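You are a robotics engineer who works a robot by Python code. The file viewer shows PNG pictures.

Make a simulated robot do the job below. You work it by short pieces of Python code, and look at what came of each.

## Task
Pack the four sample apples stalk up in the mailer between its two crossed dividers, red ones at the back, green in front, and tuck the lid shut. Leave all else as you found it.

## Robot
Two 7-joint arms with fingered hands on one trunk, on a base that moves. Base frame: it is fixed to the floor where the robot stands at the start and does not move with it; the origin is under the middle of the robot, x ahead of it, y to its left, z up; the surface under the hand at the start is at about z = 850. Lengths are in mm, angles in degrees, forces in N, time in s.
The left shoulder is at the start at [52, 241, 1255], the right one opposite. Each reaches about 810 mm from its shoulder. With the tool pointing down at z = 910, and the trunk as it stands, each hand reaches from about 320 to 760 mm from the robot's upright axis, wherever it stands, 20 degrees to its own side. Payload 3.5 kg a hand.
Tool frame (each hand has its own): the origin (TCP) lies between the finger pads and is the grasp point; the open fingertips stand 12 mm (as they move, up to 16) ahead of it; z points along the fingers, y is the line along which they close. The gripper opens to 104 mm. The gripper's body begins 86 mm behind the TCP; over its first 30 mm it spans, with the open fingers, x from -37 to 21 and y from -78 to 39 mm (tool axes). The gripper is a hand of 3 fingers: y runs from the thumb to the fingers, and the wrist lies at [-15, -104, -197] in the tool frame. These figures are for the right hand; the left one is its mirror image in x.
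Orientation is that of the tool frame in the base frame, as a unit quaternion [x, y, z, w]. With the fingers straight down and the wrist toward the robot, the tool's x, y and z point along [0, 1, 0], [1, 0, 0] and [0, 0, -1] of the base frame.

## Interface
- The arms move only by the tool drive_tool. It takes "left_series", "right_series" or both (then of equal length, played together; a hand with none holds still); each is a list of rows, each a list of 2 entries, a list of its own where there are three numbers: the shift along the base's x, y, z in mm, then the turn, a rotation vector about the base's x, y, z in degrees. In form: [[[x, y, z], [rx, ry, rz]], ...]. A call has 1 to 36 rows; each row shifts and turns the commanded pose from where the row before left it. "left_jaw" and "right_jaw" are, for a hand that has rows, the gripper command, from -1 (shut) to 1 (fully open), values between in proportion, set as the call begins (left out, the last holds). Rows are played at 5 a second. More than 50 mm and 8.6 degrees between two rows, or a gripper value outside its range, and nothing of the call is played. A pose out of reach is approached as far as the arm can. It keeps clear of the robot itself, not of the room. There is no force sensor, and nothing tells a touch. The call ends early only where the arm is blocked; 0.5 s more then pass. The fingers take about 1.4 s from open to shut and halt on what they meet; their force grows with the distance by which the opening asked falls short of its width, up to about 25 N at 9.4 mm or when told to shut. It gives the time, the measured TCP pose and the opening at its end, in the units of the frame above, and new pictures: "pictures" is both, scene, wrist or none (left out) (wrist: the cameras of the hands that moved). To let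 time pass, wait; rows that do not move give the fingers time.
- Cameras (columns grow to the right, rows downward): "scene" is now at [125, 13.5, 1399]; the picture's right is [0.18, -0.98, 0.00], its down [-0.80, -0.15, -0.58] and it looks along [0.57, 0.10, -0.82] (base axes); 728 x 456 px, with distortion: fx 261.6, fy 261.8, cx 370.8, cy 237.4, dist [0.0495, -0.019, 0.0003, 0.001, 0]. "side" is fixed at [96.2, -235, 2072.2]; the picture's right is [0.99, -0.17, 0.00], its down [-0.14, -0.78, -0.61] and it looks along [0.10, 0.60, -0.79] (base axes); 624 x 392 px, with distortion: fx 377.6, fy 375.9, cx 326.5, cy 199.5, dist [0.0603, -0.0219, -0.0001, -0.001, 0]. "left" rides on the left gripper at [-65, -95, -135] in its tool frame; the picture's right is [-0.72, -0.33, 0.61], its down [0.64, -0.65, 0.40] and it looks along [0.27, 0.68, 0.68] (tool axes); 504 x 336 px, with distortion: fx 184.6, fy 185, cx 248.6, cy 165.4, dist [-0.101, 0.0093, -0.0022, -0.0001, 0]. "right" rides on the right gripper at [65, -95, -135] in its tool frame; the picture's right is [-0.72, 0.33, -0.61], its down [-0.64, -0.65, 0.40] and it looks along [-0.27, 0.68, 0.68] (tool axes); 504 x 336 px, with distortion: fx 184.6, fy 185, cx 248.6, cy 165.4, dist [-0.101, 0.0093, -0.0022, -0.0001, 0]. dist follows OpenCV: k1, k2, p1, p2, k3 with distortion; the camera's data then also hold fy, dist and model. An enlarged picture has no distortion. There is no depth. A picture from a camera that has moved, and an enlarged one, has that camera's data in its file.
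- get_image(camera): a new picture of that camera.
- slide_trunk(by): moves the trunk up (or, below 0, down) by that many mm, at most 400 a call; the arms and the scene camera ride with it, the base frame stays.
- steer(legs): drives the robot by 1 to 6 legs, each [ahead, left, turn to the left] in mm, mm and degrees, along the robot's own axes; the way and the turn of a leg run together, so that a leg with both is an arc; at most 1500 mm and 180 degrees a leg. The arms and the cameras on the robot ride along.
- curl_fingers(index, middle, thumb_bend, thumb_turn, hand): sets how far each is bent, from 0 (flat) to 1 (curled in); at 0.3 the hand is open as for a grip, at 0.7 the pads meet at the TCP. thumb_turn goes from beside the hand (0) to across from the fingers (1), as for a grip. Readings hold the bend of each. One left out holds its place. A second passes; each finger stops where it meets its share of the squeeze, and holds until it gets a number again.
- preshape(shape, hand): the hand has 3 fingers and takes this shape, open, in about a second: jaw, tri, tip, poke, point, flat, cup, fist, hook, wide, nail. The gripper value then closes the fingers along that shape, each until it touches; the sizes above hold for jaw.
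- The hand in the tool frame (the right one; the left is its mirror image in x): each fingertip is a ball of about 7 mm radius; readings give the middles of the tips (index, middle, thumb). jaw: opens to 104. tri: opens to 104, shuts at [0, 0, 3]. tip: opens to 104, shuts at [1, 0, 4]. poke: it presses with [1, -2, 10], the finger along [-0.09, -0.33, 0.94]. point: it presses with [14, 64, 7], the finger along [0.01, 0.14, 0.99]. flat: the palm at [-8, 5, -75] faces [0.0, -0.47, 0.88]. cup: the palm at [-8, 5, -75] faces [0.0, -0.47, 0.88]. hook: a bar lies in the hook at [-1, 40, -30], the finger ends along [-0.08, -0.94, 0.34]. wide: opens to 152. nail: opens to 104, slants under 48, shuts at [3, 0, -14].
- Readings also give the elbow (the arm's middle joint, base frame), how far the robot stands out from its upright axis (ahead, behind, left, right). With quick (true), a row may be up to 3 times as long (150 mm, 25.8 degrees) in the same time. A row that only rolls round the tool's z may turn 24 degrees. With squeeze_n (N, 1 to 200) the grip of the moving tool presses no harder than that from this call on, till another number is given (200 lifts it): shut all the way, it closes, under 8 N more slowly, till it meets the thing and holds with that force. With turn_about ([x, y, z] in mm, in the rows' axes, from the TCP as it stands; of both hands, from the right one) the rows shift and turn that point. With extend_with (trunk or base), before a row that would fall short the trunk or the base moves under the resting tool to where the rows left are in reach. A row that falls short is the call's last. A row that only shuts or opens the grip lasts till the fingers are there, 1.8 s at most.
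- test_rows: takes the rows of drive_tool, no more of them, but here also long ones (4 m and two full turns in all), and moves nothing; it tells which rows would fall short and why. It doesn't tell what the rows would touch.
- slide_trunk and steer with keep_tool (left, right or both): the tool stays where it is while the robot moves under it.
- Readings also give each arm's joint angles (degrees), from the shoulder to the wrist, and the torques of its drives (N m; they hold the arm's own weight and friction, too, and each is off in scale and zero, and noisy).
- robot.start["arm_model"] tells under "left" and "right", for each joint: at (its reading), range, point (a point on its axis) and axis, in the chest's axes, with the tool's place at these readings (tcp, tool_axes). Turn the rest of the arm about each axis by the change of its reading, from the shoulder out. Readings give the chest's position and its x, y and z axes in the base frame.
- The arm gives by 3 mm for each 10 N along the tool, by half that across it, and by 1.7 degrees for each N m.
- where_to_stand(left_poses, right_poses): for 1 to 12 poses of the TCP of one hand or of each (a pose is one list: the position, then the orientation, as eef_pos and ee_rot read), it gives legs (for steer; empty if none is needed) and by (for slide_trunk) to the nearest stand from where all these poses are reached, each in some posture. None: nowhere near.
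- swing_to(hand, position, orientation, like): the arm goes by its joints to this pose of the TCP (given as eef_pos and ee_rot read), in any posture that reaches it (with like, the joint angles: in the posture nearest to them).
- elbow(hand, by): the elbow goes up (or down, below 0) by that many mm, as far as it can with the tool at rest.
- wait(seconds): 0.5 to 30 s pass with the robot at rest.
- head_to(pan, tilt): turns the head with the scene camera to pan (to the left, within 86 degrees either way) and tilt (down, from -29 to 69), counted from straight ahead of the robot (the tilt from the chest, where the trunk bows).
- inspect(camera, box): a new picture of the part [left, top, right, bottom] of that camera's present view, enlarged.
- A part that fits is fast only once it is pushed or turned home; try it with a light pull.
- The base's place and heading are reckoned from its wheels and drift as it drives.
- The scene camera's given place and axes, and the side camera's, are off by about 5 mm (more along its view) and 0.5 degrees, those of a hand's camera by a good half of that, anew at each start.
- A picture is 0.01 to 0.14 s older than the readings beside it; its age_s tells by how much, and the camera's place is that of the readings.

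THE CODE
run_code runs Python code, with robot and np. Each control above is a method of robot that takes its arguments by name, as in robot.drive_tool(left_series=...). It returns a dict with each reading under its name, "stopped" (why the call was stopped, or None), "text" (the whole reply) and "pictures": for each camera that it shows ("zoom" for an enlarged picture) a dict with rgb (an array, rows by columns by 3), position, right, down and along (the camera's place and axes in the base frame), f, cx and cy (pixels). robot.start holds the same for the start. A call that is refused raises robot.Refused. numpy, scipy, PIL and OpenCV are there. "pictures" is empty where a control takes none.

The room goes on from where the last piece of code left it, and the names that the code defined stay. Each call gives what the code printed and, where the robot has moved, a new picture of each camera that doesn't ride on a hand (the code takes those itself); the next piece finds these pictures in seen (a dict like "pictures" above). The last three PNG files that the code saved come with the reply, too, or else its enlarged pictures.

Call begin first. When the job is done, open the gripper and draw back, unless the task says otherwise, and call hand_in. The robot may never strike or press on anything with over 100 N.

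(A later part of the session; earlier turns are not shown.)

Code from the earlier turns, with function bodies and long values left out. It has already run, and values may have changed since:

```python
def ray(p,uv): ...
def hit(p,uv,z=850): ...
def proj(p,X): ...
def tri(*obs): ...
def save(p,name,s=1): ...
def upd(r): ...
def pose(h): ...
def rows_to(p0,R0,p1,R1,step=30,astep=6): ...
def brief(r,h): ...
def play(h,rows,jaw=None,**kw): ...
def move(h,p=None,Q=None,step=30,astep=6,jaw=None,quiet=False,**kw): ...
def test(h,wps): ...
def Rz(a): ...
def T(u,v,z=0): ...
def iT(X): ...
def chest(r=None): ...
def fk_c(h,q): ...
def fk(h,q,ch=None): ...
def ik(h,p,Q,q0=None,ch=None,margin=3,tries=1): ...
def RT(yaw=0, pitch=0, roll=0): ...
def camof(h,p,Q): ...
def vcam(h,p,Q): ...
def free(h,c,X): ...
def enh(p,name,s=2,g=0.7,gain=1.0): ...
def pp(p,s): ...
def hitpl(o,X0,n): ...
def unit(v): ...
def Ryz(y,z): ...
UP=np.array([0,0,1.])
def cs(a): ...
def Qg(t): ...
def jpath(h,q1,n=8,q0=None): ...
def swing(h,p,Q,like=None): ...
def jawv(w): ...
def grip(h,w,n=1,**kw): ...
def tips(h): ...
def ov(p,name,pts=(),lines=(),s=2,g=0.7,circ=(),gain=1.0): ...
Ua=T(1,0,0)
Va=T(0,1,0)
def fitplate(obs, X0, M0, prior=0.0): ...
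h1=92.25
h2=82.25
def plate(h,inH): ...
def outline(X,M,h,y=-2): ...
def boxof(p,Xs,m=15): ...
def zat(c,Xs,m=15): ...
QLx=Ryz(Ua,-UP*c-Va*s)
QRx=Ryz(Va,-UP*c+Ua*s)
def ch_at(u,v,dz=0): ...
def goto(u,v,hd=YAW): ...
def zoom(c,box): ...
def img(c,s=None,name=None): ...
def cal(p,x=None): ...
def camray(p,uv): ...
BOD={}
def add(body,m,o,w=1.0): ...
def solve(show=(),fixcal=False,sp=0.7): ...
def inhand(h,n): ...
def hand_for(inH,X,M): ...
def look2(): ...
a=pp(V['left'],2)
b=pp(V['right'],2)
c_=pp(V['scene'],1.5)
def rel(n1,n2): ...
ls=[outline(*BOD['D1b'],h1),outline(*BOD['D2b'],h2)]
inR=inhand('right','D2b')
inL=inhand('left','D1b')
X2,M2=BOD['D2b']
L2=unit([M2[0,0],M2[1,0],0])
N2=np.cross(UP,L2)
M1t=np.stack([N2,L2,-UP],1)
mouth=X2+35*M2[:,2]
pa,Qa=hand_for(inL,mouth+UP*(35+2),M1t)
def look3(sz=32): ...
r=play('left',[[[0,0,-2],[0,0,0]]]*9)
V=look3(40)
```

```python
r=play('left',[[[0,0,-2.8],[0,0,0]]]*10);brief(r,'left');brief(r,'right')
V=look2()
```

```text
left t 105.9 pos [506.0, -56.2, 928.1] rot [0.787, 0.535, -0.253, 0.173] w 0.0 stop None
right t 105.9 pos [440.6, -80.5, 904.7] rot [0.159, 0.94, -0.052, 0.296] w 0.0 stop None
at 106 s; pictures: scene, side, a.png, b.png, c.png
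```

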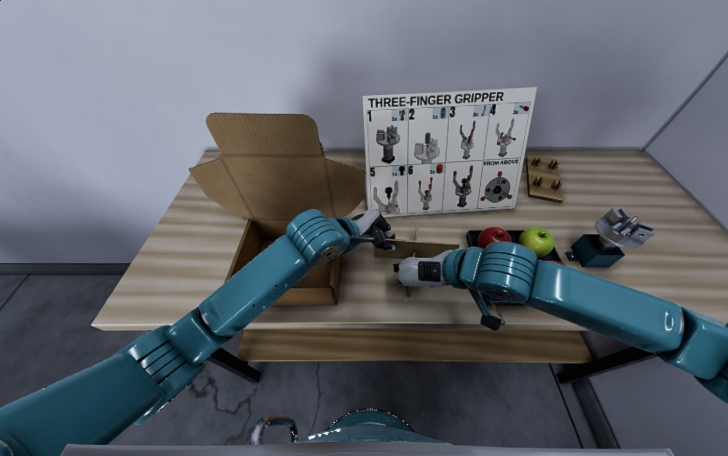

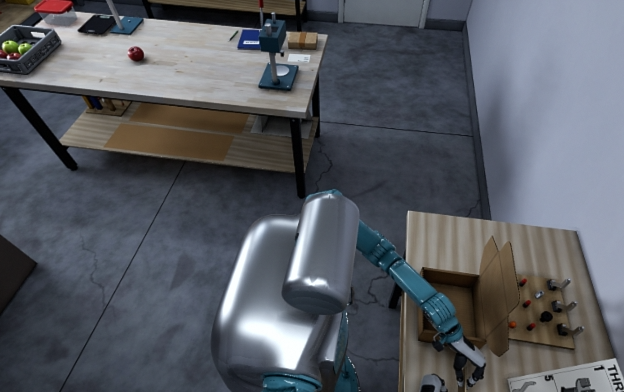

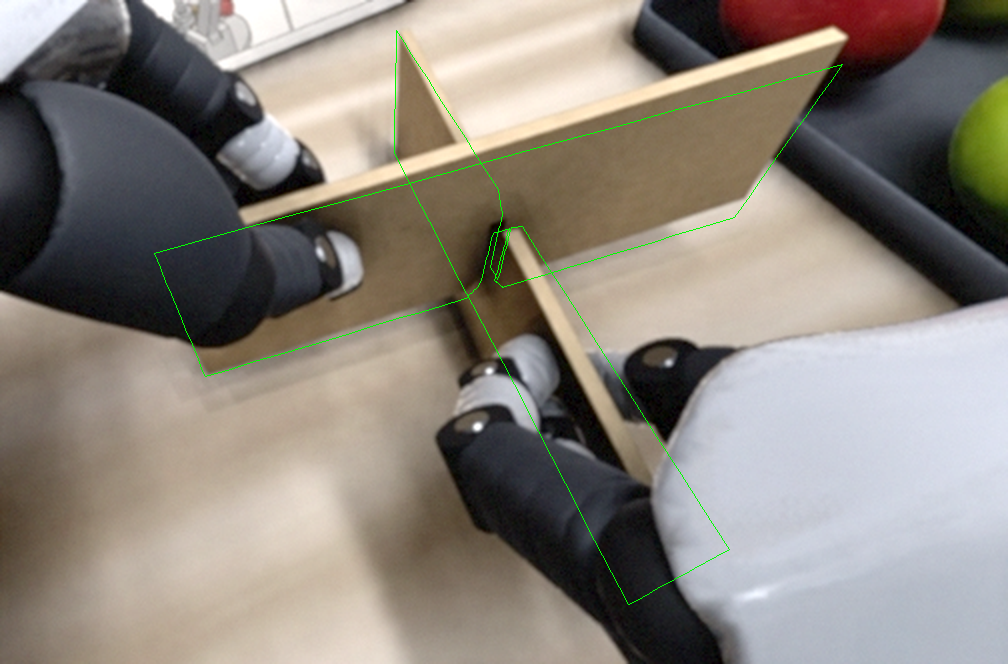

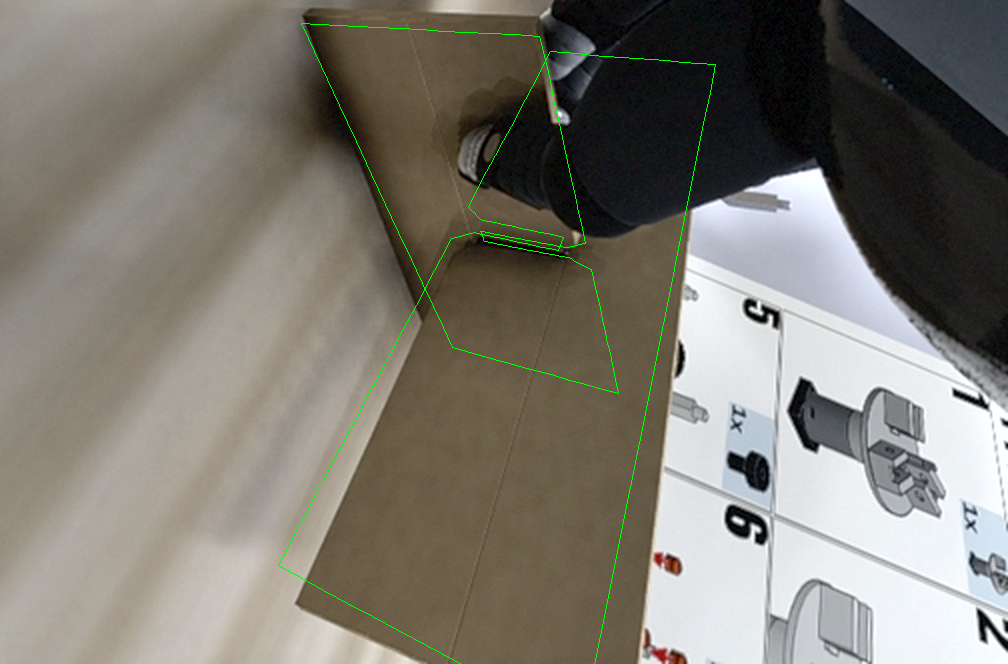

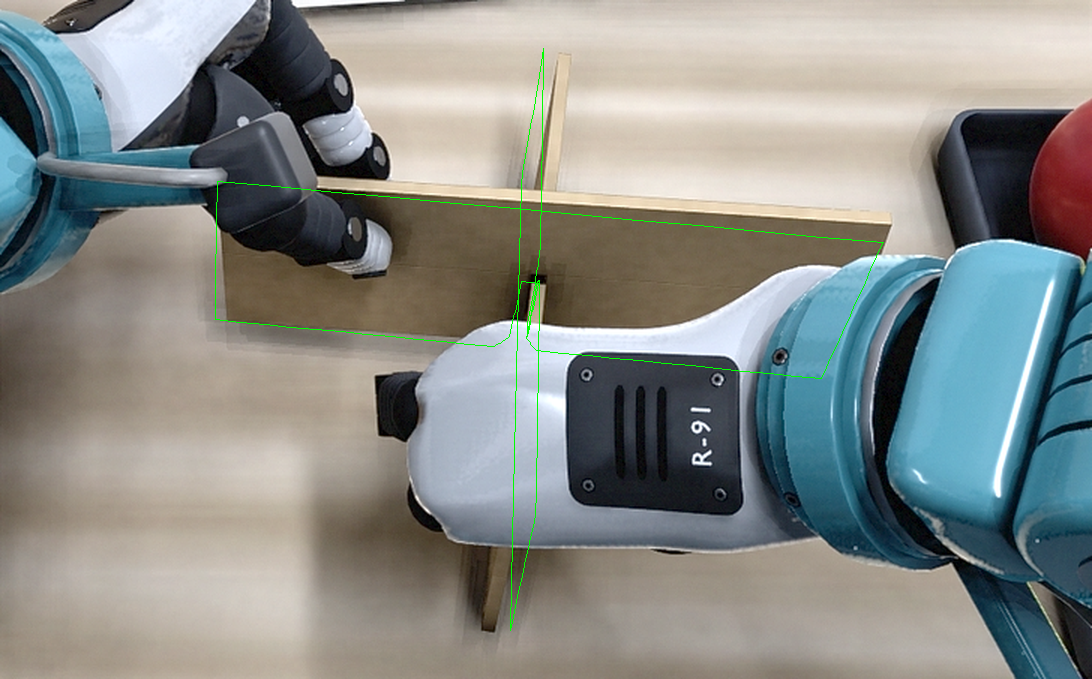

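```python
grip('right',20)
r=play('left',[[[0,0,-2.5],[0,0,0]]]*6);brief(r,'left');brief(r,'right')
V=look2()
```

```text
grip right 20.5 [[5.5, 16.9, 3.3], [-11.3, 17.0, 4.4], [0.0, -18.9, 3.5]] [0.62, 0.62, 0.62, 1.0]
left t 108.7 pos [504.3, -56.8, 912.6] rot [0.788, 0.537, -0.251, 0.17] w 0.0 stop None
right t 108.7 pos [440.6, -80.8, 904.4] rot [0.159, 0.94, -0.052, 0.296] w 20.5 stop None
at 109 s; pictures: scene, side, a.png, b.png, c.png
```

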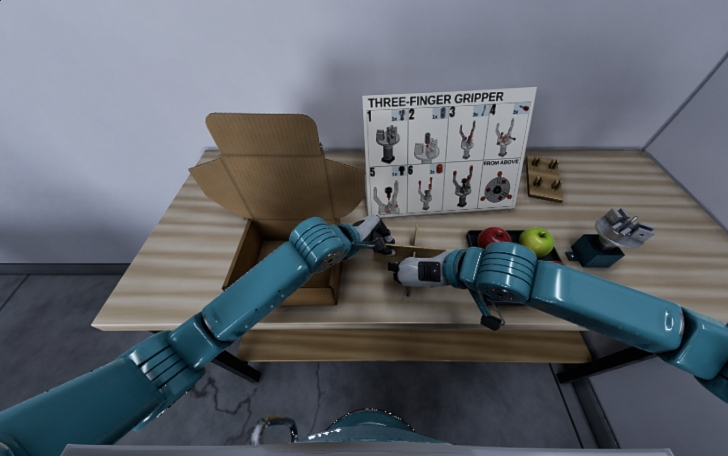

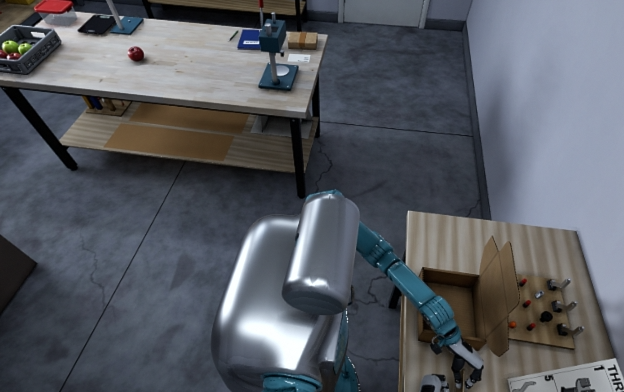

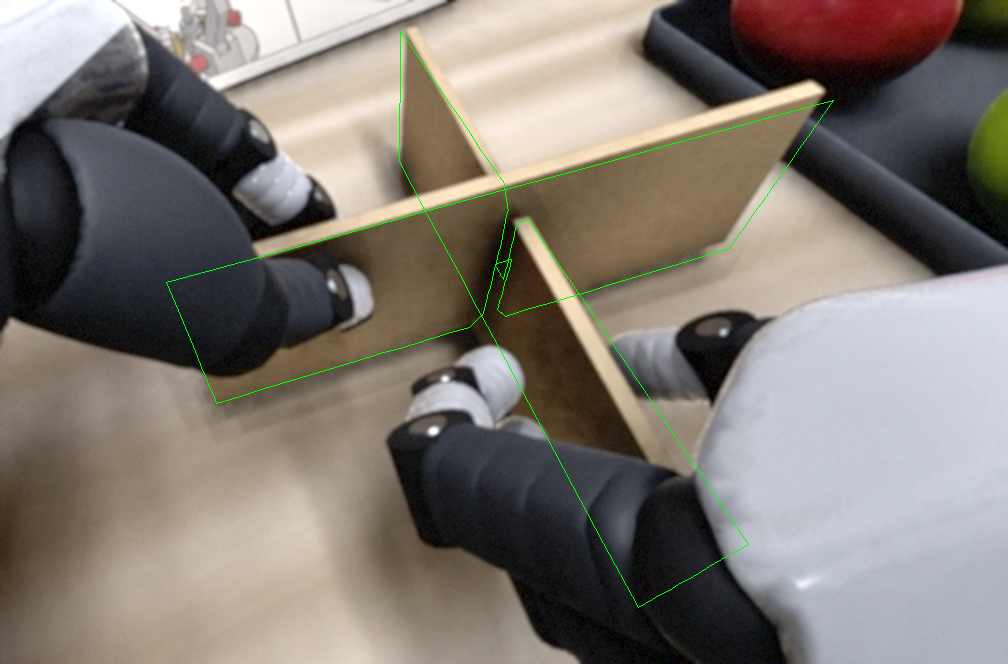

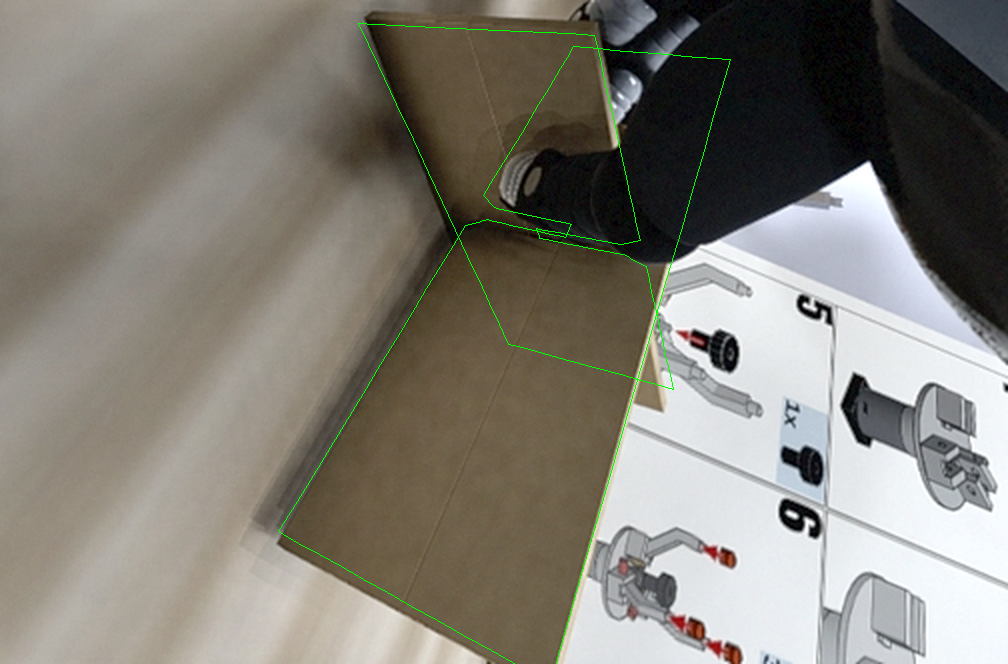

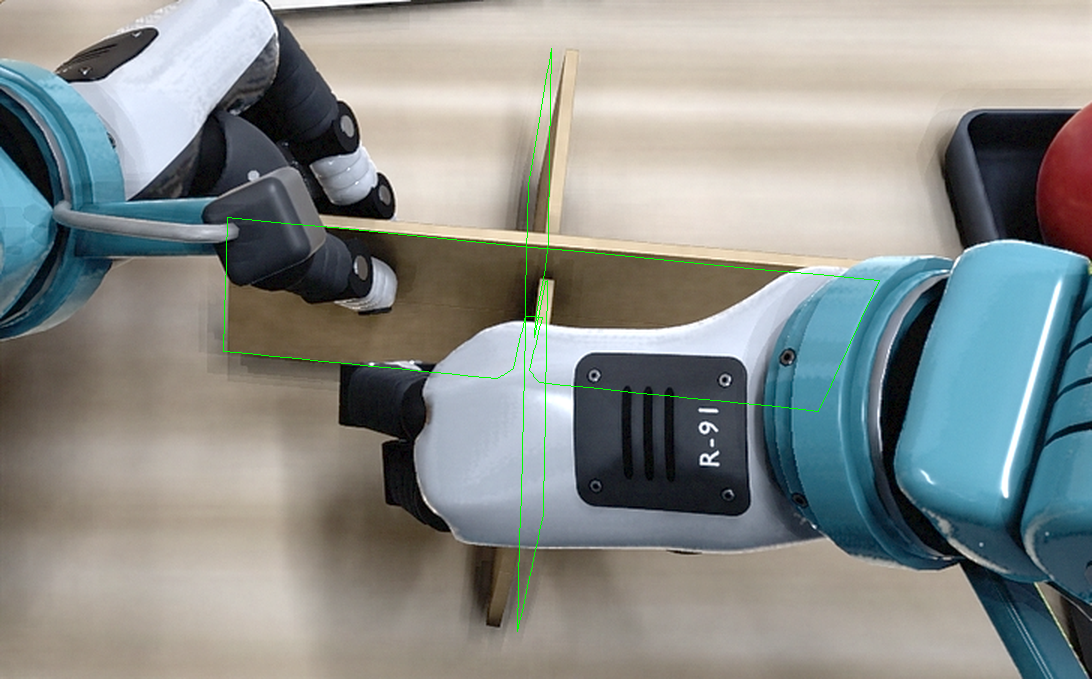

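```python
r=play('left',[[[0,0,-2.2],[0,0,0]]]*5);brief(r,'left')
grip('left',22)
p,Q=pose('left')
r=move('left',p-Q.apply([0,0,45])+20*UP,Q,step=12)
p,Q=pose('right')
r=move('right',p-Q.apply([0,0,45])+20*UP,Q,step=12)
r=move('left',T(440,330,1090),QLx,step=25)
r=move('right',T(400,-60,1030),QRx,step=25)
XC=T(486,62,887)
cube=[XC+T(a,b,c) for a in(-95,95) for b in(-100,100) for c in(-35,35)]
V={c:zat(c,cube,2) for c in('scene','left','right')}
for c,n,s in(('left','a',2),('right','b',2),('scene','c',1.5)): enh(V[c],n,s)
```

```text
left t 110.2 pos [506.3, -57.2, 901.6] rot [0.788, 0.536, -0.251, 0.17] w 0.0 stop None
grip left 22.5 [[-6.6, 18.5, 4.9], [11.3, 17.9, 4.3], [0.1, -19.4, 2.7]] [0.62, 0.62, 0.62, 1.0]
left t 113.3 pos [516.1, -33.9, 958.3] rot [0.788, 0.536, -0.251, 0.171] w 23.0 stop None
right t 115.0 pos [418.2, -72.1, 962.6] rot [0.159, 0.94, -0.052, 0.296] w 20.5 stop None
left t 117.6 pos [521.4, 167.7, 1090.4] rot [0.777, 0.553, -0.245, 0.175] w 23.0 stop None
right t 119.3 pos [357.2, -187.8, 1027.4] rot [0.159, 0.94, -0.051, 0.297] w 20.7 stop None
at 119 s; pictures: scene, side, a.png, b.png, c.png
```

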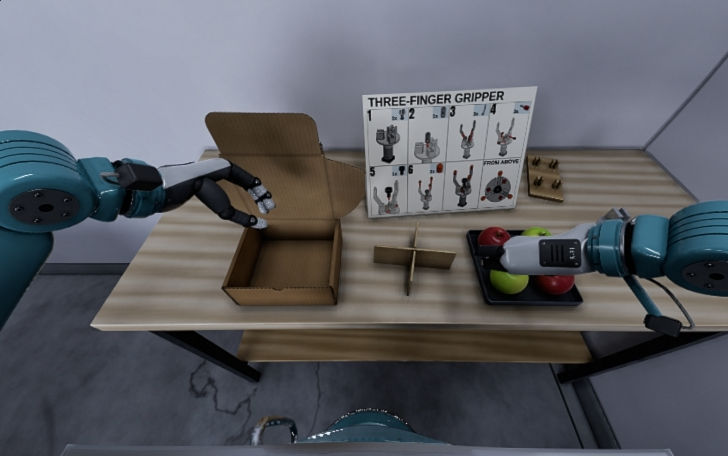

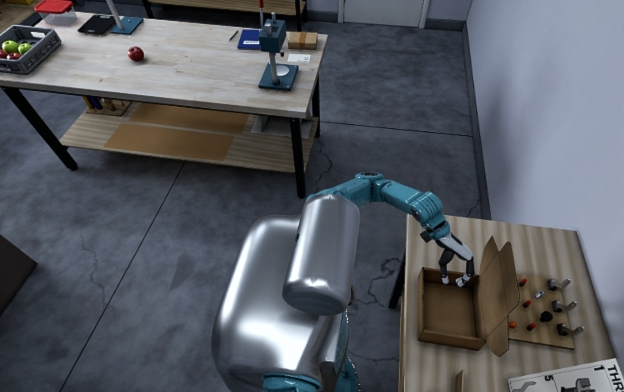

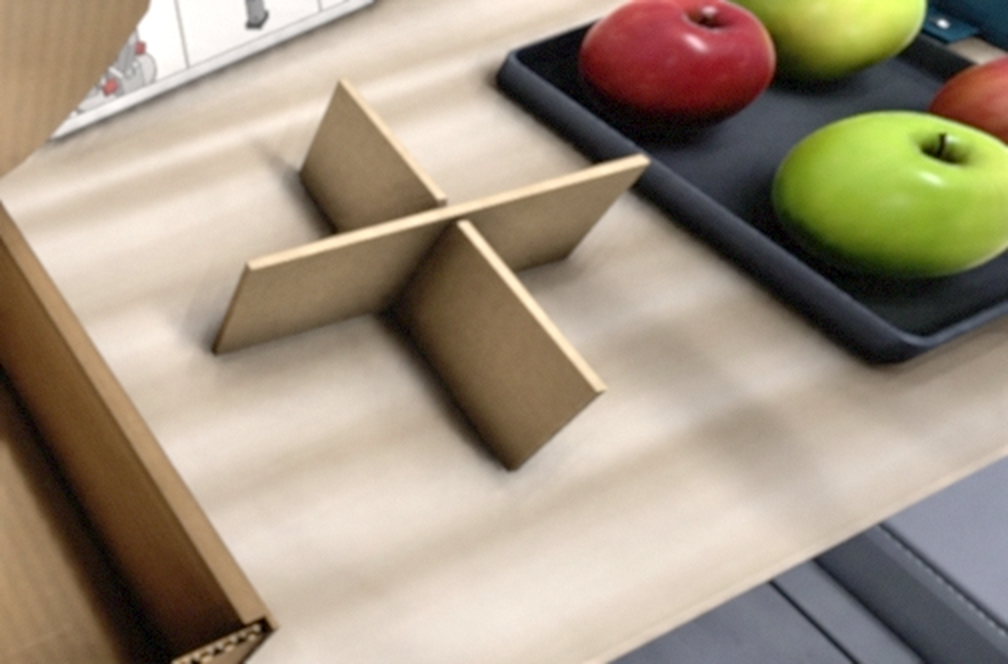

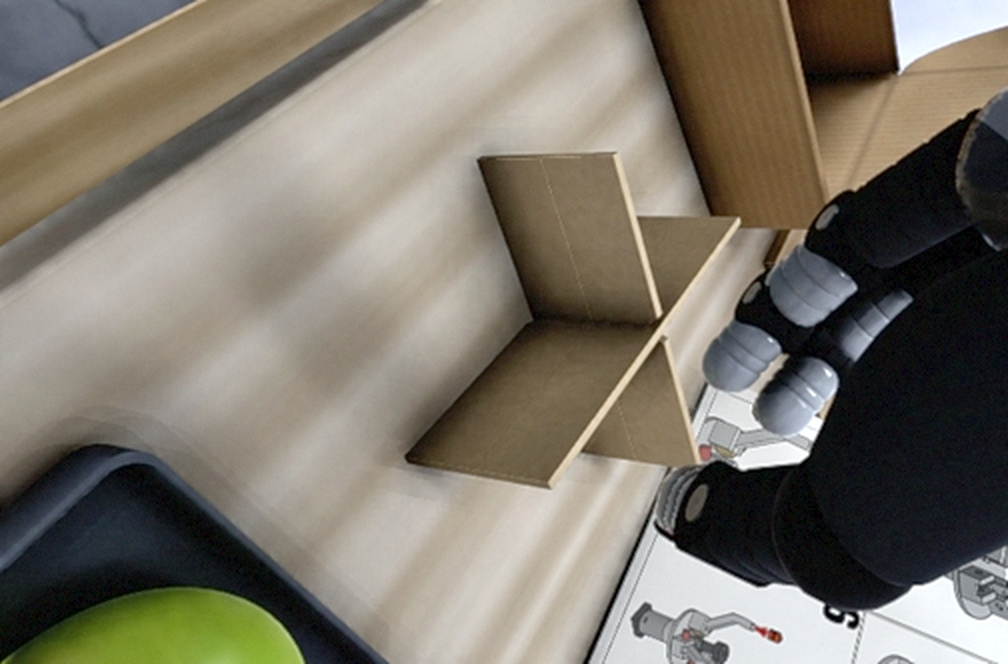

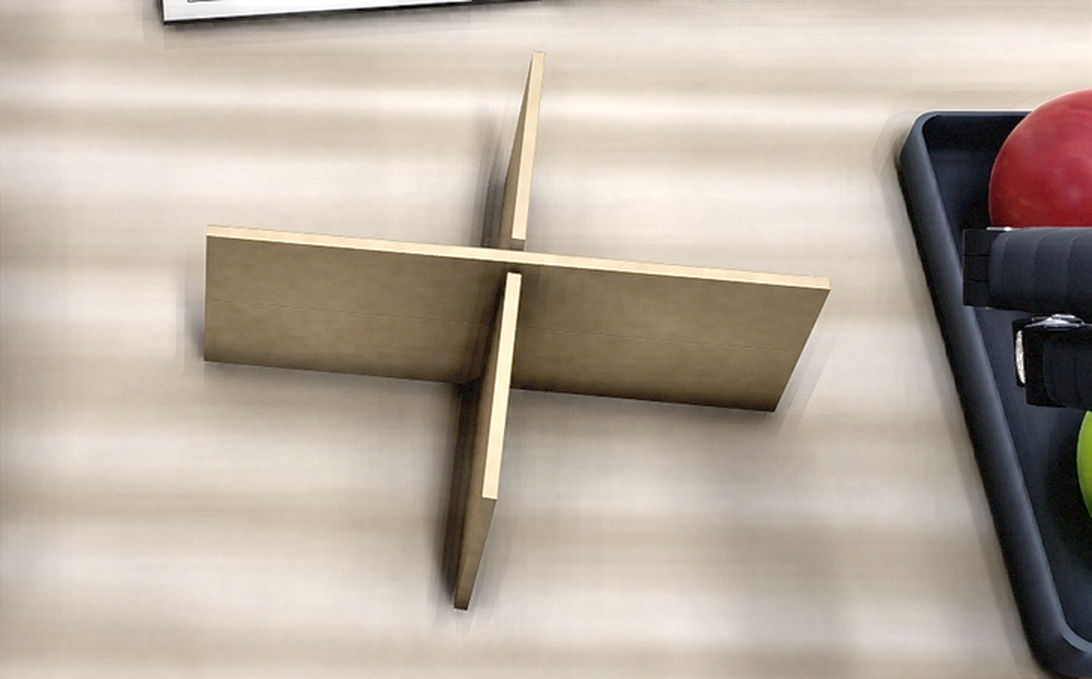

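```python
a=pp(V['left'],2);b=pp(V['right'],2);c_=pp(V['scene'],1.5)
BOD['D1c']=(XC,M1t);BOD['D2c']=(XC,BOD['D2b'][1])
for m,o in [((-h1,-2,-35),a(650,161)),((-h1,-2,35),a(565,260)),((h1,-2,35),a(213,353)),((h1,-2,-35),a(251,269)),
 ((-h1,-2,-35),b(549,488)),((-h1,-2,35),b(405,460)),((h1,-2,-35),b(737,217)),
 ((-h1,-2,-35),c_(831,290)),((-h1,-2,35),c_(774,411)),((h1,-2,35),c_(204,361)),((h1,-2,-35),c_(206,236)),((h1,2,-35),c_(207,226)),((-h1,2,-35),c_(828,278))]: add('D1c',m,o)
for m,o in [((h2,0,35),a(344,81)),((h2,2,-35),a(300,173)),((-h2,0,35),a(602,391)),((-h2,2,-35),a(510,470)),((6.5,0,35),a(441,201)),((-6.5,0,35),a(464,222)),
 ((-h2,-2,-35),b(478,160)),((-h2,-2,35),b(613,156)),((h2,-2,35),b(697,466)),((-6.5,0,35),b(659,316)),((6.5,0,35),b(665,337)),
 ((h2,0,35),c_(539,52)),((-h2,0,35),c_(490,498)),((-h2,0,-35),c_(461,609)),((6.5,0,35),c_(519,239)),((-6.5,0,35),c_(514,272))]: add('D2c',m,o)
e=solve(['D1c','D2c'])
r=move('left',T(400,440,1110),Ryz(Ua,-UP-0.3*Va),step=25)
r=upd(robot.head_to(pan=20,tilt=52))
cube=[T(a,b,c) for a in(380,570) for b in(225,450) for c in(850,935)]
VB={c:zat(c,cube,2) for c in('scene','left','side')}
for c,n,s in(('left','a',2),('side','b',2),('scene','c',2)): enh(VB[c],n,s)
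```

```text
D1c [489.3  61.  886.5] axes [[0.09, 0.996, -0.003], [0.996, -0.09, 0.004], [0.003, -0.003, -1.0]]
   err [0.9, 1.4, 0.7, 0.2, 1.3, 0.4, 0.3, 0.6, 0.2, 0.3, 0.3, 0.5, 0.2]
D2c [488.4  60.8 887.3] axes [[0.984, -0.177, -0.003], [0.177, 0.984, -0.01], [0.004, 0.009, 1.0]]
   err [0.8, 0.6, 0.4, 1.2, 1.2, 0.4, 1.1, 0.3, 1.3, 0.3, 1.2, 0.4, 0.2, 0.7, 0.4, 0.6]
cal {'scene': [-0.49, -0.71, -6.68, -0.14, -0.1, -0.53], 'left': [-3.03, -0.83, -0.36, -0.21, -0.17, -0.09], 'right': [-0.26, -1.74, -0.03, -0.1, -0.07, -0.44], 'side': [0.0, 0.0, 0.0, -0.0, 0.0, -0.0]}
left t 120.8 pos [525.0, 282.8, 1110.3] rot [0.806, 0.572, -0.122, 0.086] w 23.0 stop None
at 122 s; pictures: scene, side, a.png, b.png, c.png
```

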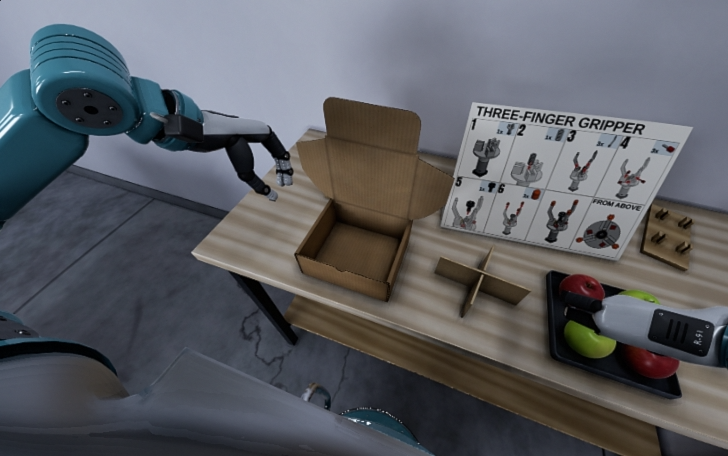

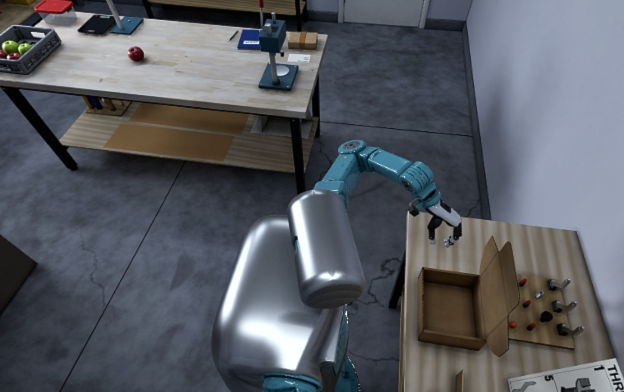

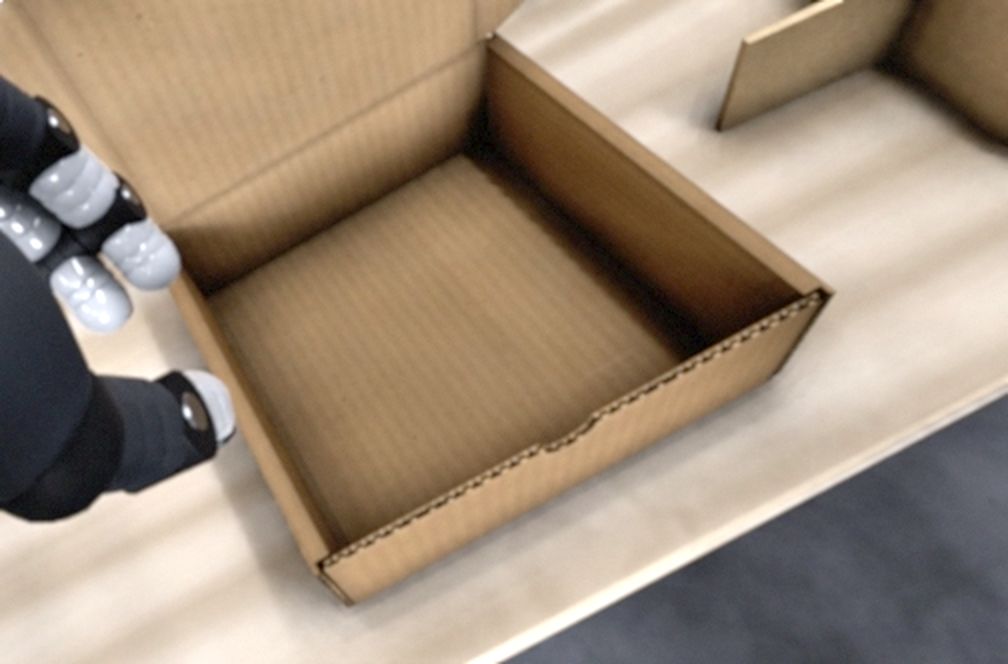

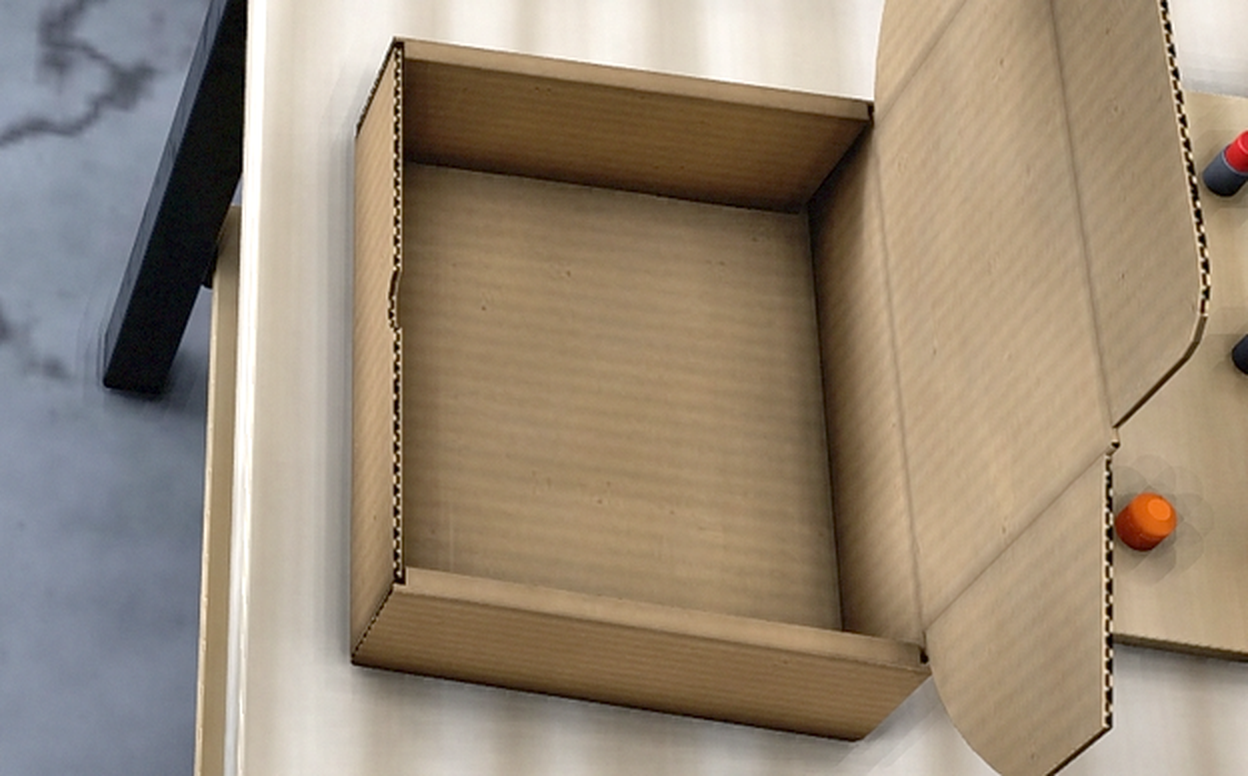

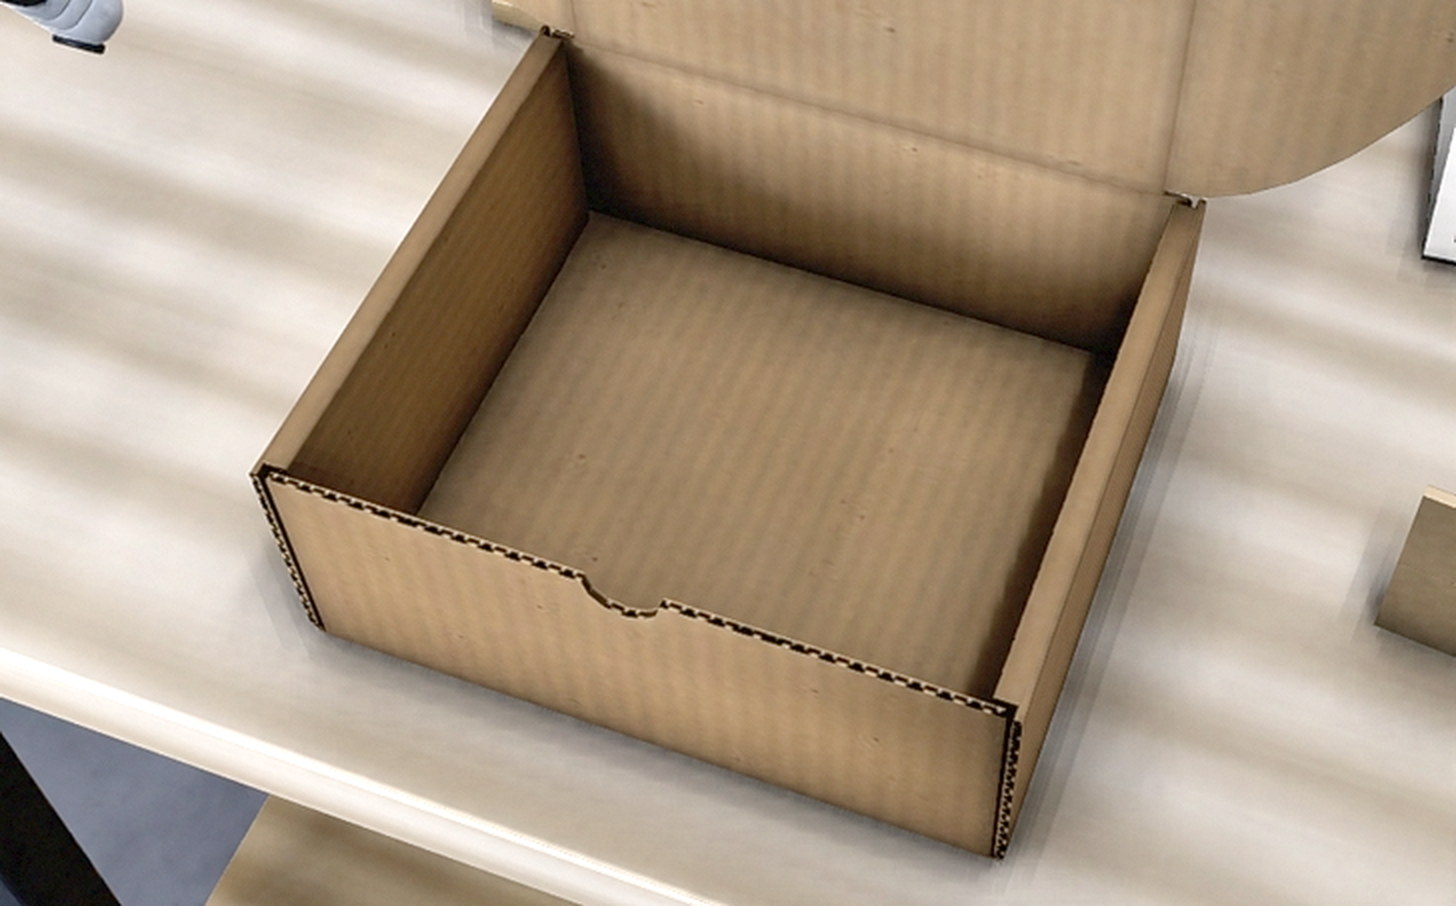

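```python
a=pp(cal(VB['left']),2);b=pp(cal(VB['side']),2);c_=pp(cal(VB['scene']),2)
pts=dict(FLo=[c_(250,473),a(314,572)],FRo=[c_(1021,722),a(834,292)],BRo=[c_(1205,203),a(497,34)],FLi=[c_(287,470),a(330,553)],FRi=[c_(993,697),a(803,294)],BRi=[c_(1172,206),a(488,47)],FLb=[c_(320,629),a(351,604)],FRb=[c_(998,858),a(776,374)])
for k,o in pts.items():
    X,e=tri(*o);print(k,iT(X),e)
for zt in (934,):
  for k,uv in dict(FLo=(250,473),FRo=(1021,722),BLo=(540,30),BRo=(1205,203),FLi=(287,470),FRi=(993,697),BLi=(566,38),BRi=(1172,206),crL=(578,45),crR=(1164,194),fwo=(480,552),fwi=(480,543)).items(): print('scene',k,iT(hit(*c_(*uv),zt)))
  for k,uv in dict(FLo=(394,37),FRo=(395,584),BLo=(873,101),BRo=(931,666),FLi=(404,56),FRi=(406,567),BLi=(868,121),BRi=(918,645),fwo=(393,450),fwi=(403,450)).items(): print('side',k,iT(hit(*b(*uv),zt)))
print('floor BL',iT(hit(*c_(590,210),855)),iT(hit(*b(807,212),855)))
for k,uv in dict(FLb=(356,132),FRb=(352,663),BRb=(853,741)).items(): print('side',k,iT(hit(*b(*uv),852)))
```

```text
FLo [379.5 447.7 937.7] [0.0, 0.0]
FRo [382.1 231.9 937.9] [0.2, 0.2]
BRo [564.5 233.8 936.5] [0.2, 0.2]
FLi [382.9 438.7 938.6] [0.5, 0.5]
FRi [385.9 240.4 938.7] [0.3, 0.3]
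BRi [559.7 242.7 936.7] [0.2, 0.2]
FLb [379.8 445.8 855.4] [0.4, 0.4]
FRb [381.8 232.8 859.2] [0.9, 0.9]
scene FLo [381.5 449.8 934. ]
scene FRo [384.  232.3 934. ]
scene BLo [563.2 451.9 934. ]
scene BRo [567.1 234.1 934. ]
scene FLi [385.8 441.  934. ]
scene FRi [388.1 241.  934. ]
scene BLi [562.8 442.6 934. ]
scene BRi [562.4 243.  934. ]
scene crL [561.3 437.7 934. ]
scene crR [566.2 246.5 934. ]
scene fwo [380.9 380.5 934. ]
scene fwi [383.4 381.7 934. ]
side FLo [386.9 445.1 934. ]
side FRo [389.5 230.8 934. ]
side BLo [568.6 447.5 934. ]
side BRo [571.6 232.4 934. ]
side FLi [390.8 437.5 934. ]
side FRi [393.2 237.4 934. ]
side BLi [566.1 438.6 934. ]
side BRi [567.8 239.  934. ]
side fwo [388.3 279.1 934. ]
side fwi [391.8 279.6 934. ]
floor BL [559.8 441.4 855. ] [566.5 437.4 855. ]
side FLb [387.8 444.8 852. ]
side FRb [390.1 229.2 852. ]
side BRb [570.3 230.7 852. ]
at 122 s; pictures: none, as the robot has not moved
```

```python
BOXC=T(472.7,339.8,0);BOXA=0.7   # centre of the inside, yaw in table frame
X2,M2=BOD['D2c'];L2=unit([M2[0,0],M2[1,0],0]);N2=np.cross(UP,L2)
c,s=cs(8)
QG=Ryz(N2,-UP*c+L2*s)
GX=X2-37*L2+17*UP+1.5*N2
grip('right',26)
t=test('right',[(GX+70*UP,QG),(GX,QG),(GX+105*UP,Rz(11)*QG),(T(420,340,1010),None),(T(437,340,908),None)])
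if 'every row is in reach' in t['text']:
    r=move('right',GX+90*UP,QG,step=25)
    r=move('right',GX+35*UP,QG,step=15)
    print(r['right_joint angles'])
    r=upd(robot.head_to(pan=5,tilt=52))
    ls=[outline(*BOD['D1c'],h1),outline(*BOD['D2c'],h2)]
    for c,nm,s in(('right','b',2),('scene','c',1.5)):
        z=zat(c,ls[0]+ls[1],6);ov(cal(z),nm,lines=ls,s=s,circ=[(t,7) for t in tips('right')])
```

```text
grip right 25.7 [[6.1, 20.6, 3.9], [-11.3, 19.7, 3.8], [-0.1, -21.2, 2.7]] [0.6, 0.6, 0.6, 1.0]
every row is in reach
right fingertips at the last pose, as now bent (base frame): [[525.0, 198.0, 905.0], [541.0, 193.0, 908.0], [518.0, 157.0, 907.0]]
right t 124.8 pos [449.4, -84.8, 997.5] rot [0.252, 0.965, -0.015, 0.067] w 25.7 stop None
right t 126.1 pos [449.6, -82.5, 938.6] rot [0.251, 0.966, -0.018, 0.066] w 25.7 stop None
[52.6, 40.2, -59.5, 111.8, -113.0, 63.8, 156.7]
at 127 s; pictures: scene, side, b.png, c.png
```

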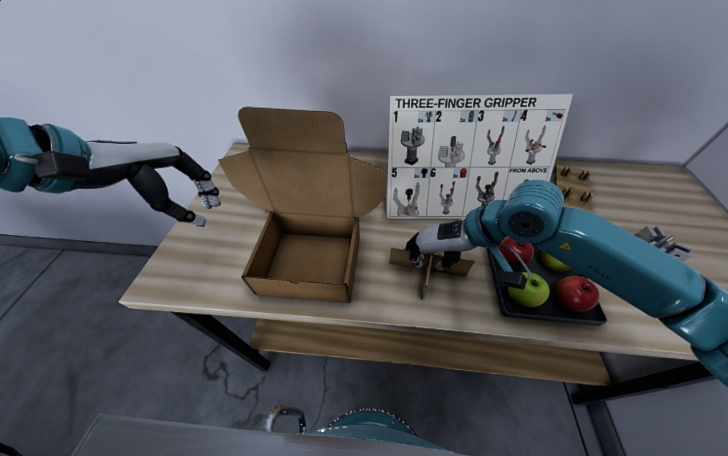

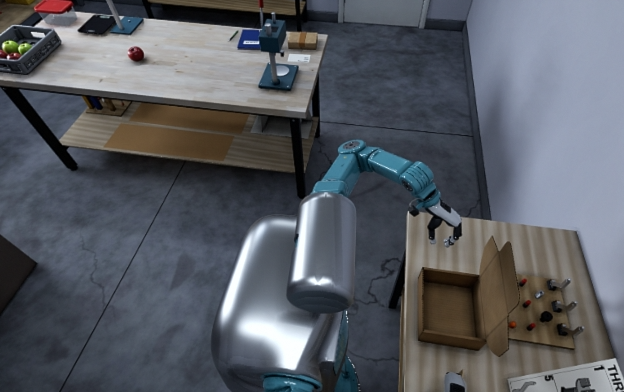

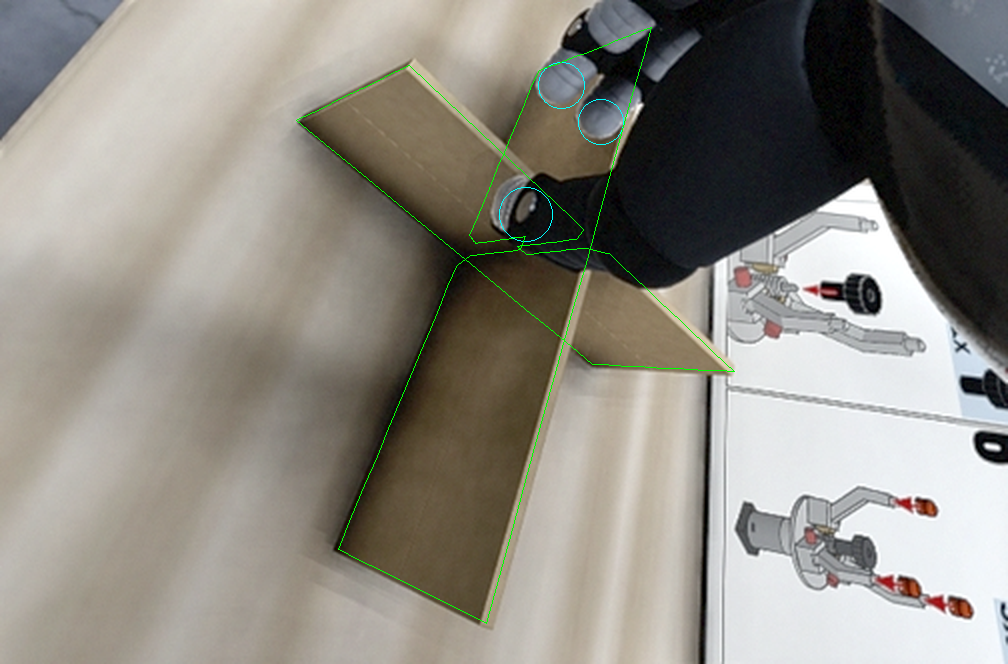

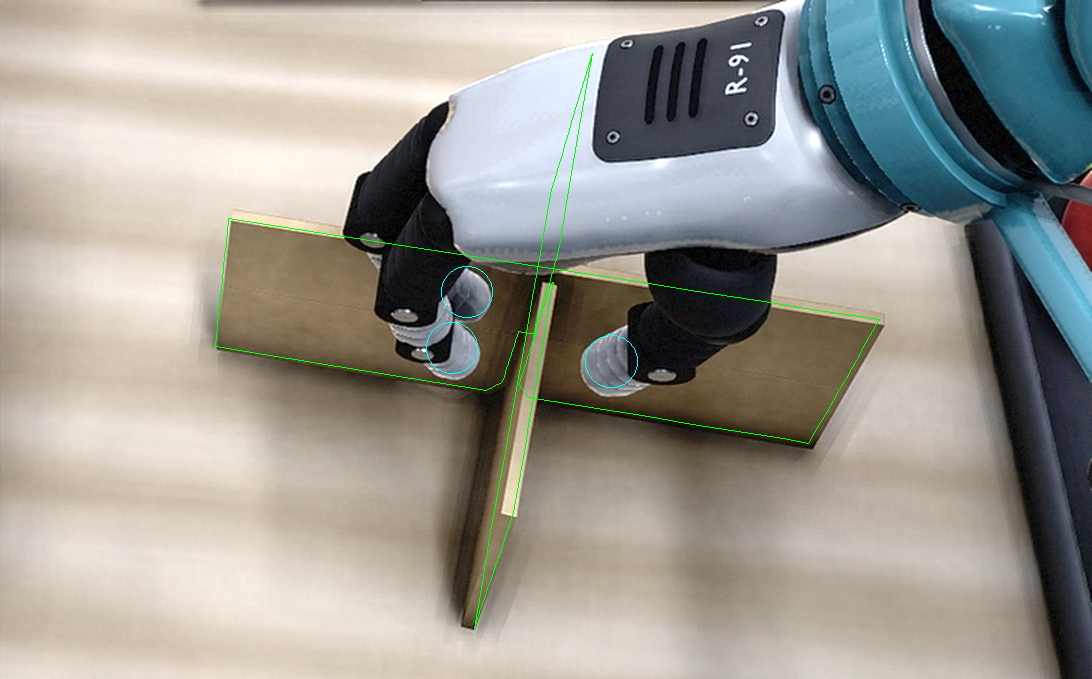

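```python
r=move('right',GX-0.5*N2,QG,step=8)
grip('right',0,squeeze_n=25)
p,Q=pose('right')
pc=X2.copy();pc[2]=p[2]
r=move('right',pc+Rz(5).apply(p-pc),Rz(5)*Q,step=2,astep=1.5)
p0_,Q0_=pose('right')
r=play('right',[[[0,0,4],[0,0,0]]]*6);brief(r,'right');print(r['right_fingertips'])
cube=[XC+T(a,b,c+25) for a in(-95,95) for b in(-100,100) for c in(-35,35)]
V={c:zat(c,cube,2) for c in('scene','left','right')}
for c,n,s in(('left','a',2),('right','b',2),('scene','c',1.5)): enh(V[c],n,s)
```

```text
right t 128.7 pos [450.9, -84.9, 904.6] rot [0.255, 0.964, -0.019, 0.066] w 25.7 stop None
grip right 2.1 [[4.6, 4.2, 3.7], [-11.5, 5.4, 3.5], [-0.2, -9.0, 1.9]] [0.71, 0.71, 0.68, 1.0]
right t 131.3 pos [448.8, -86.8, 903.8] rot [0.216, 0.974, -0.012, 0.069] w 0.0 stop None
right t 132.8 pos [448.0, -87.0, 928.6] rot [0.215, 0.974, -0.012, 0.069] w 0.0 stop None
[[7.5, 3.4, 4.8], [-10.3, 4.2, 3.0], [1.4, -9.8, 2.1]]
at 133 s; pictures: scene, side, a.png, b.png, c.png
```

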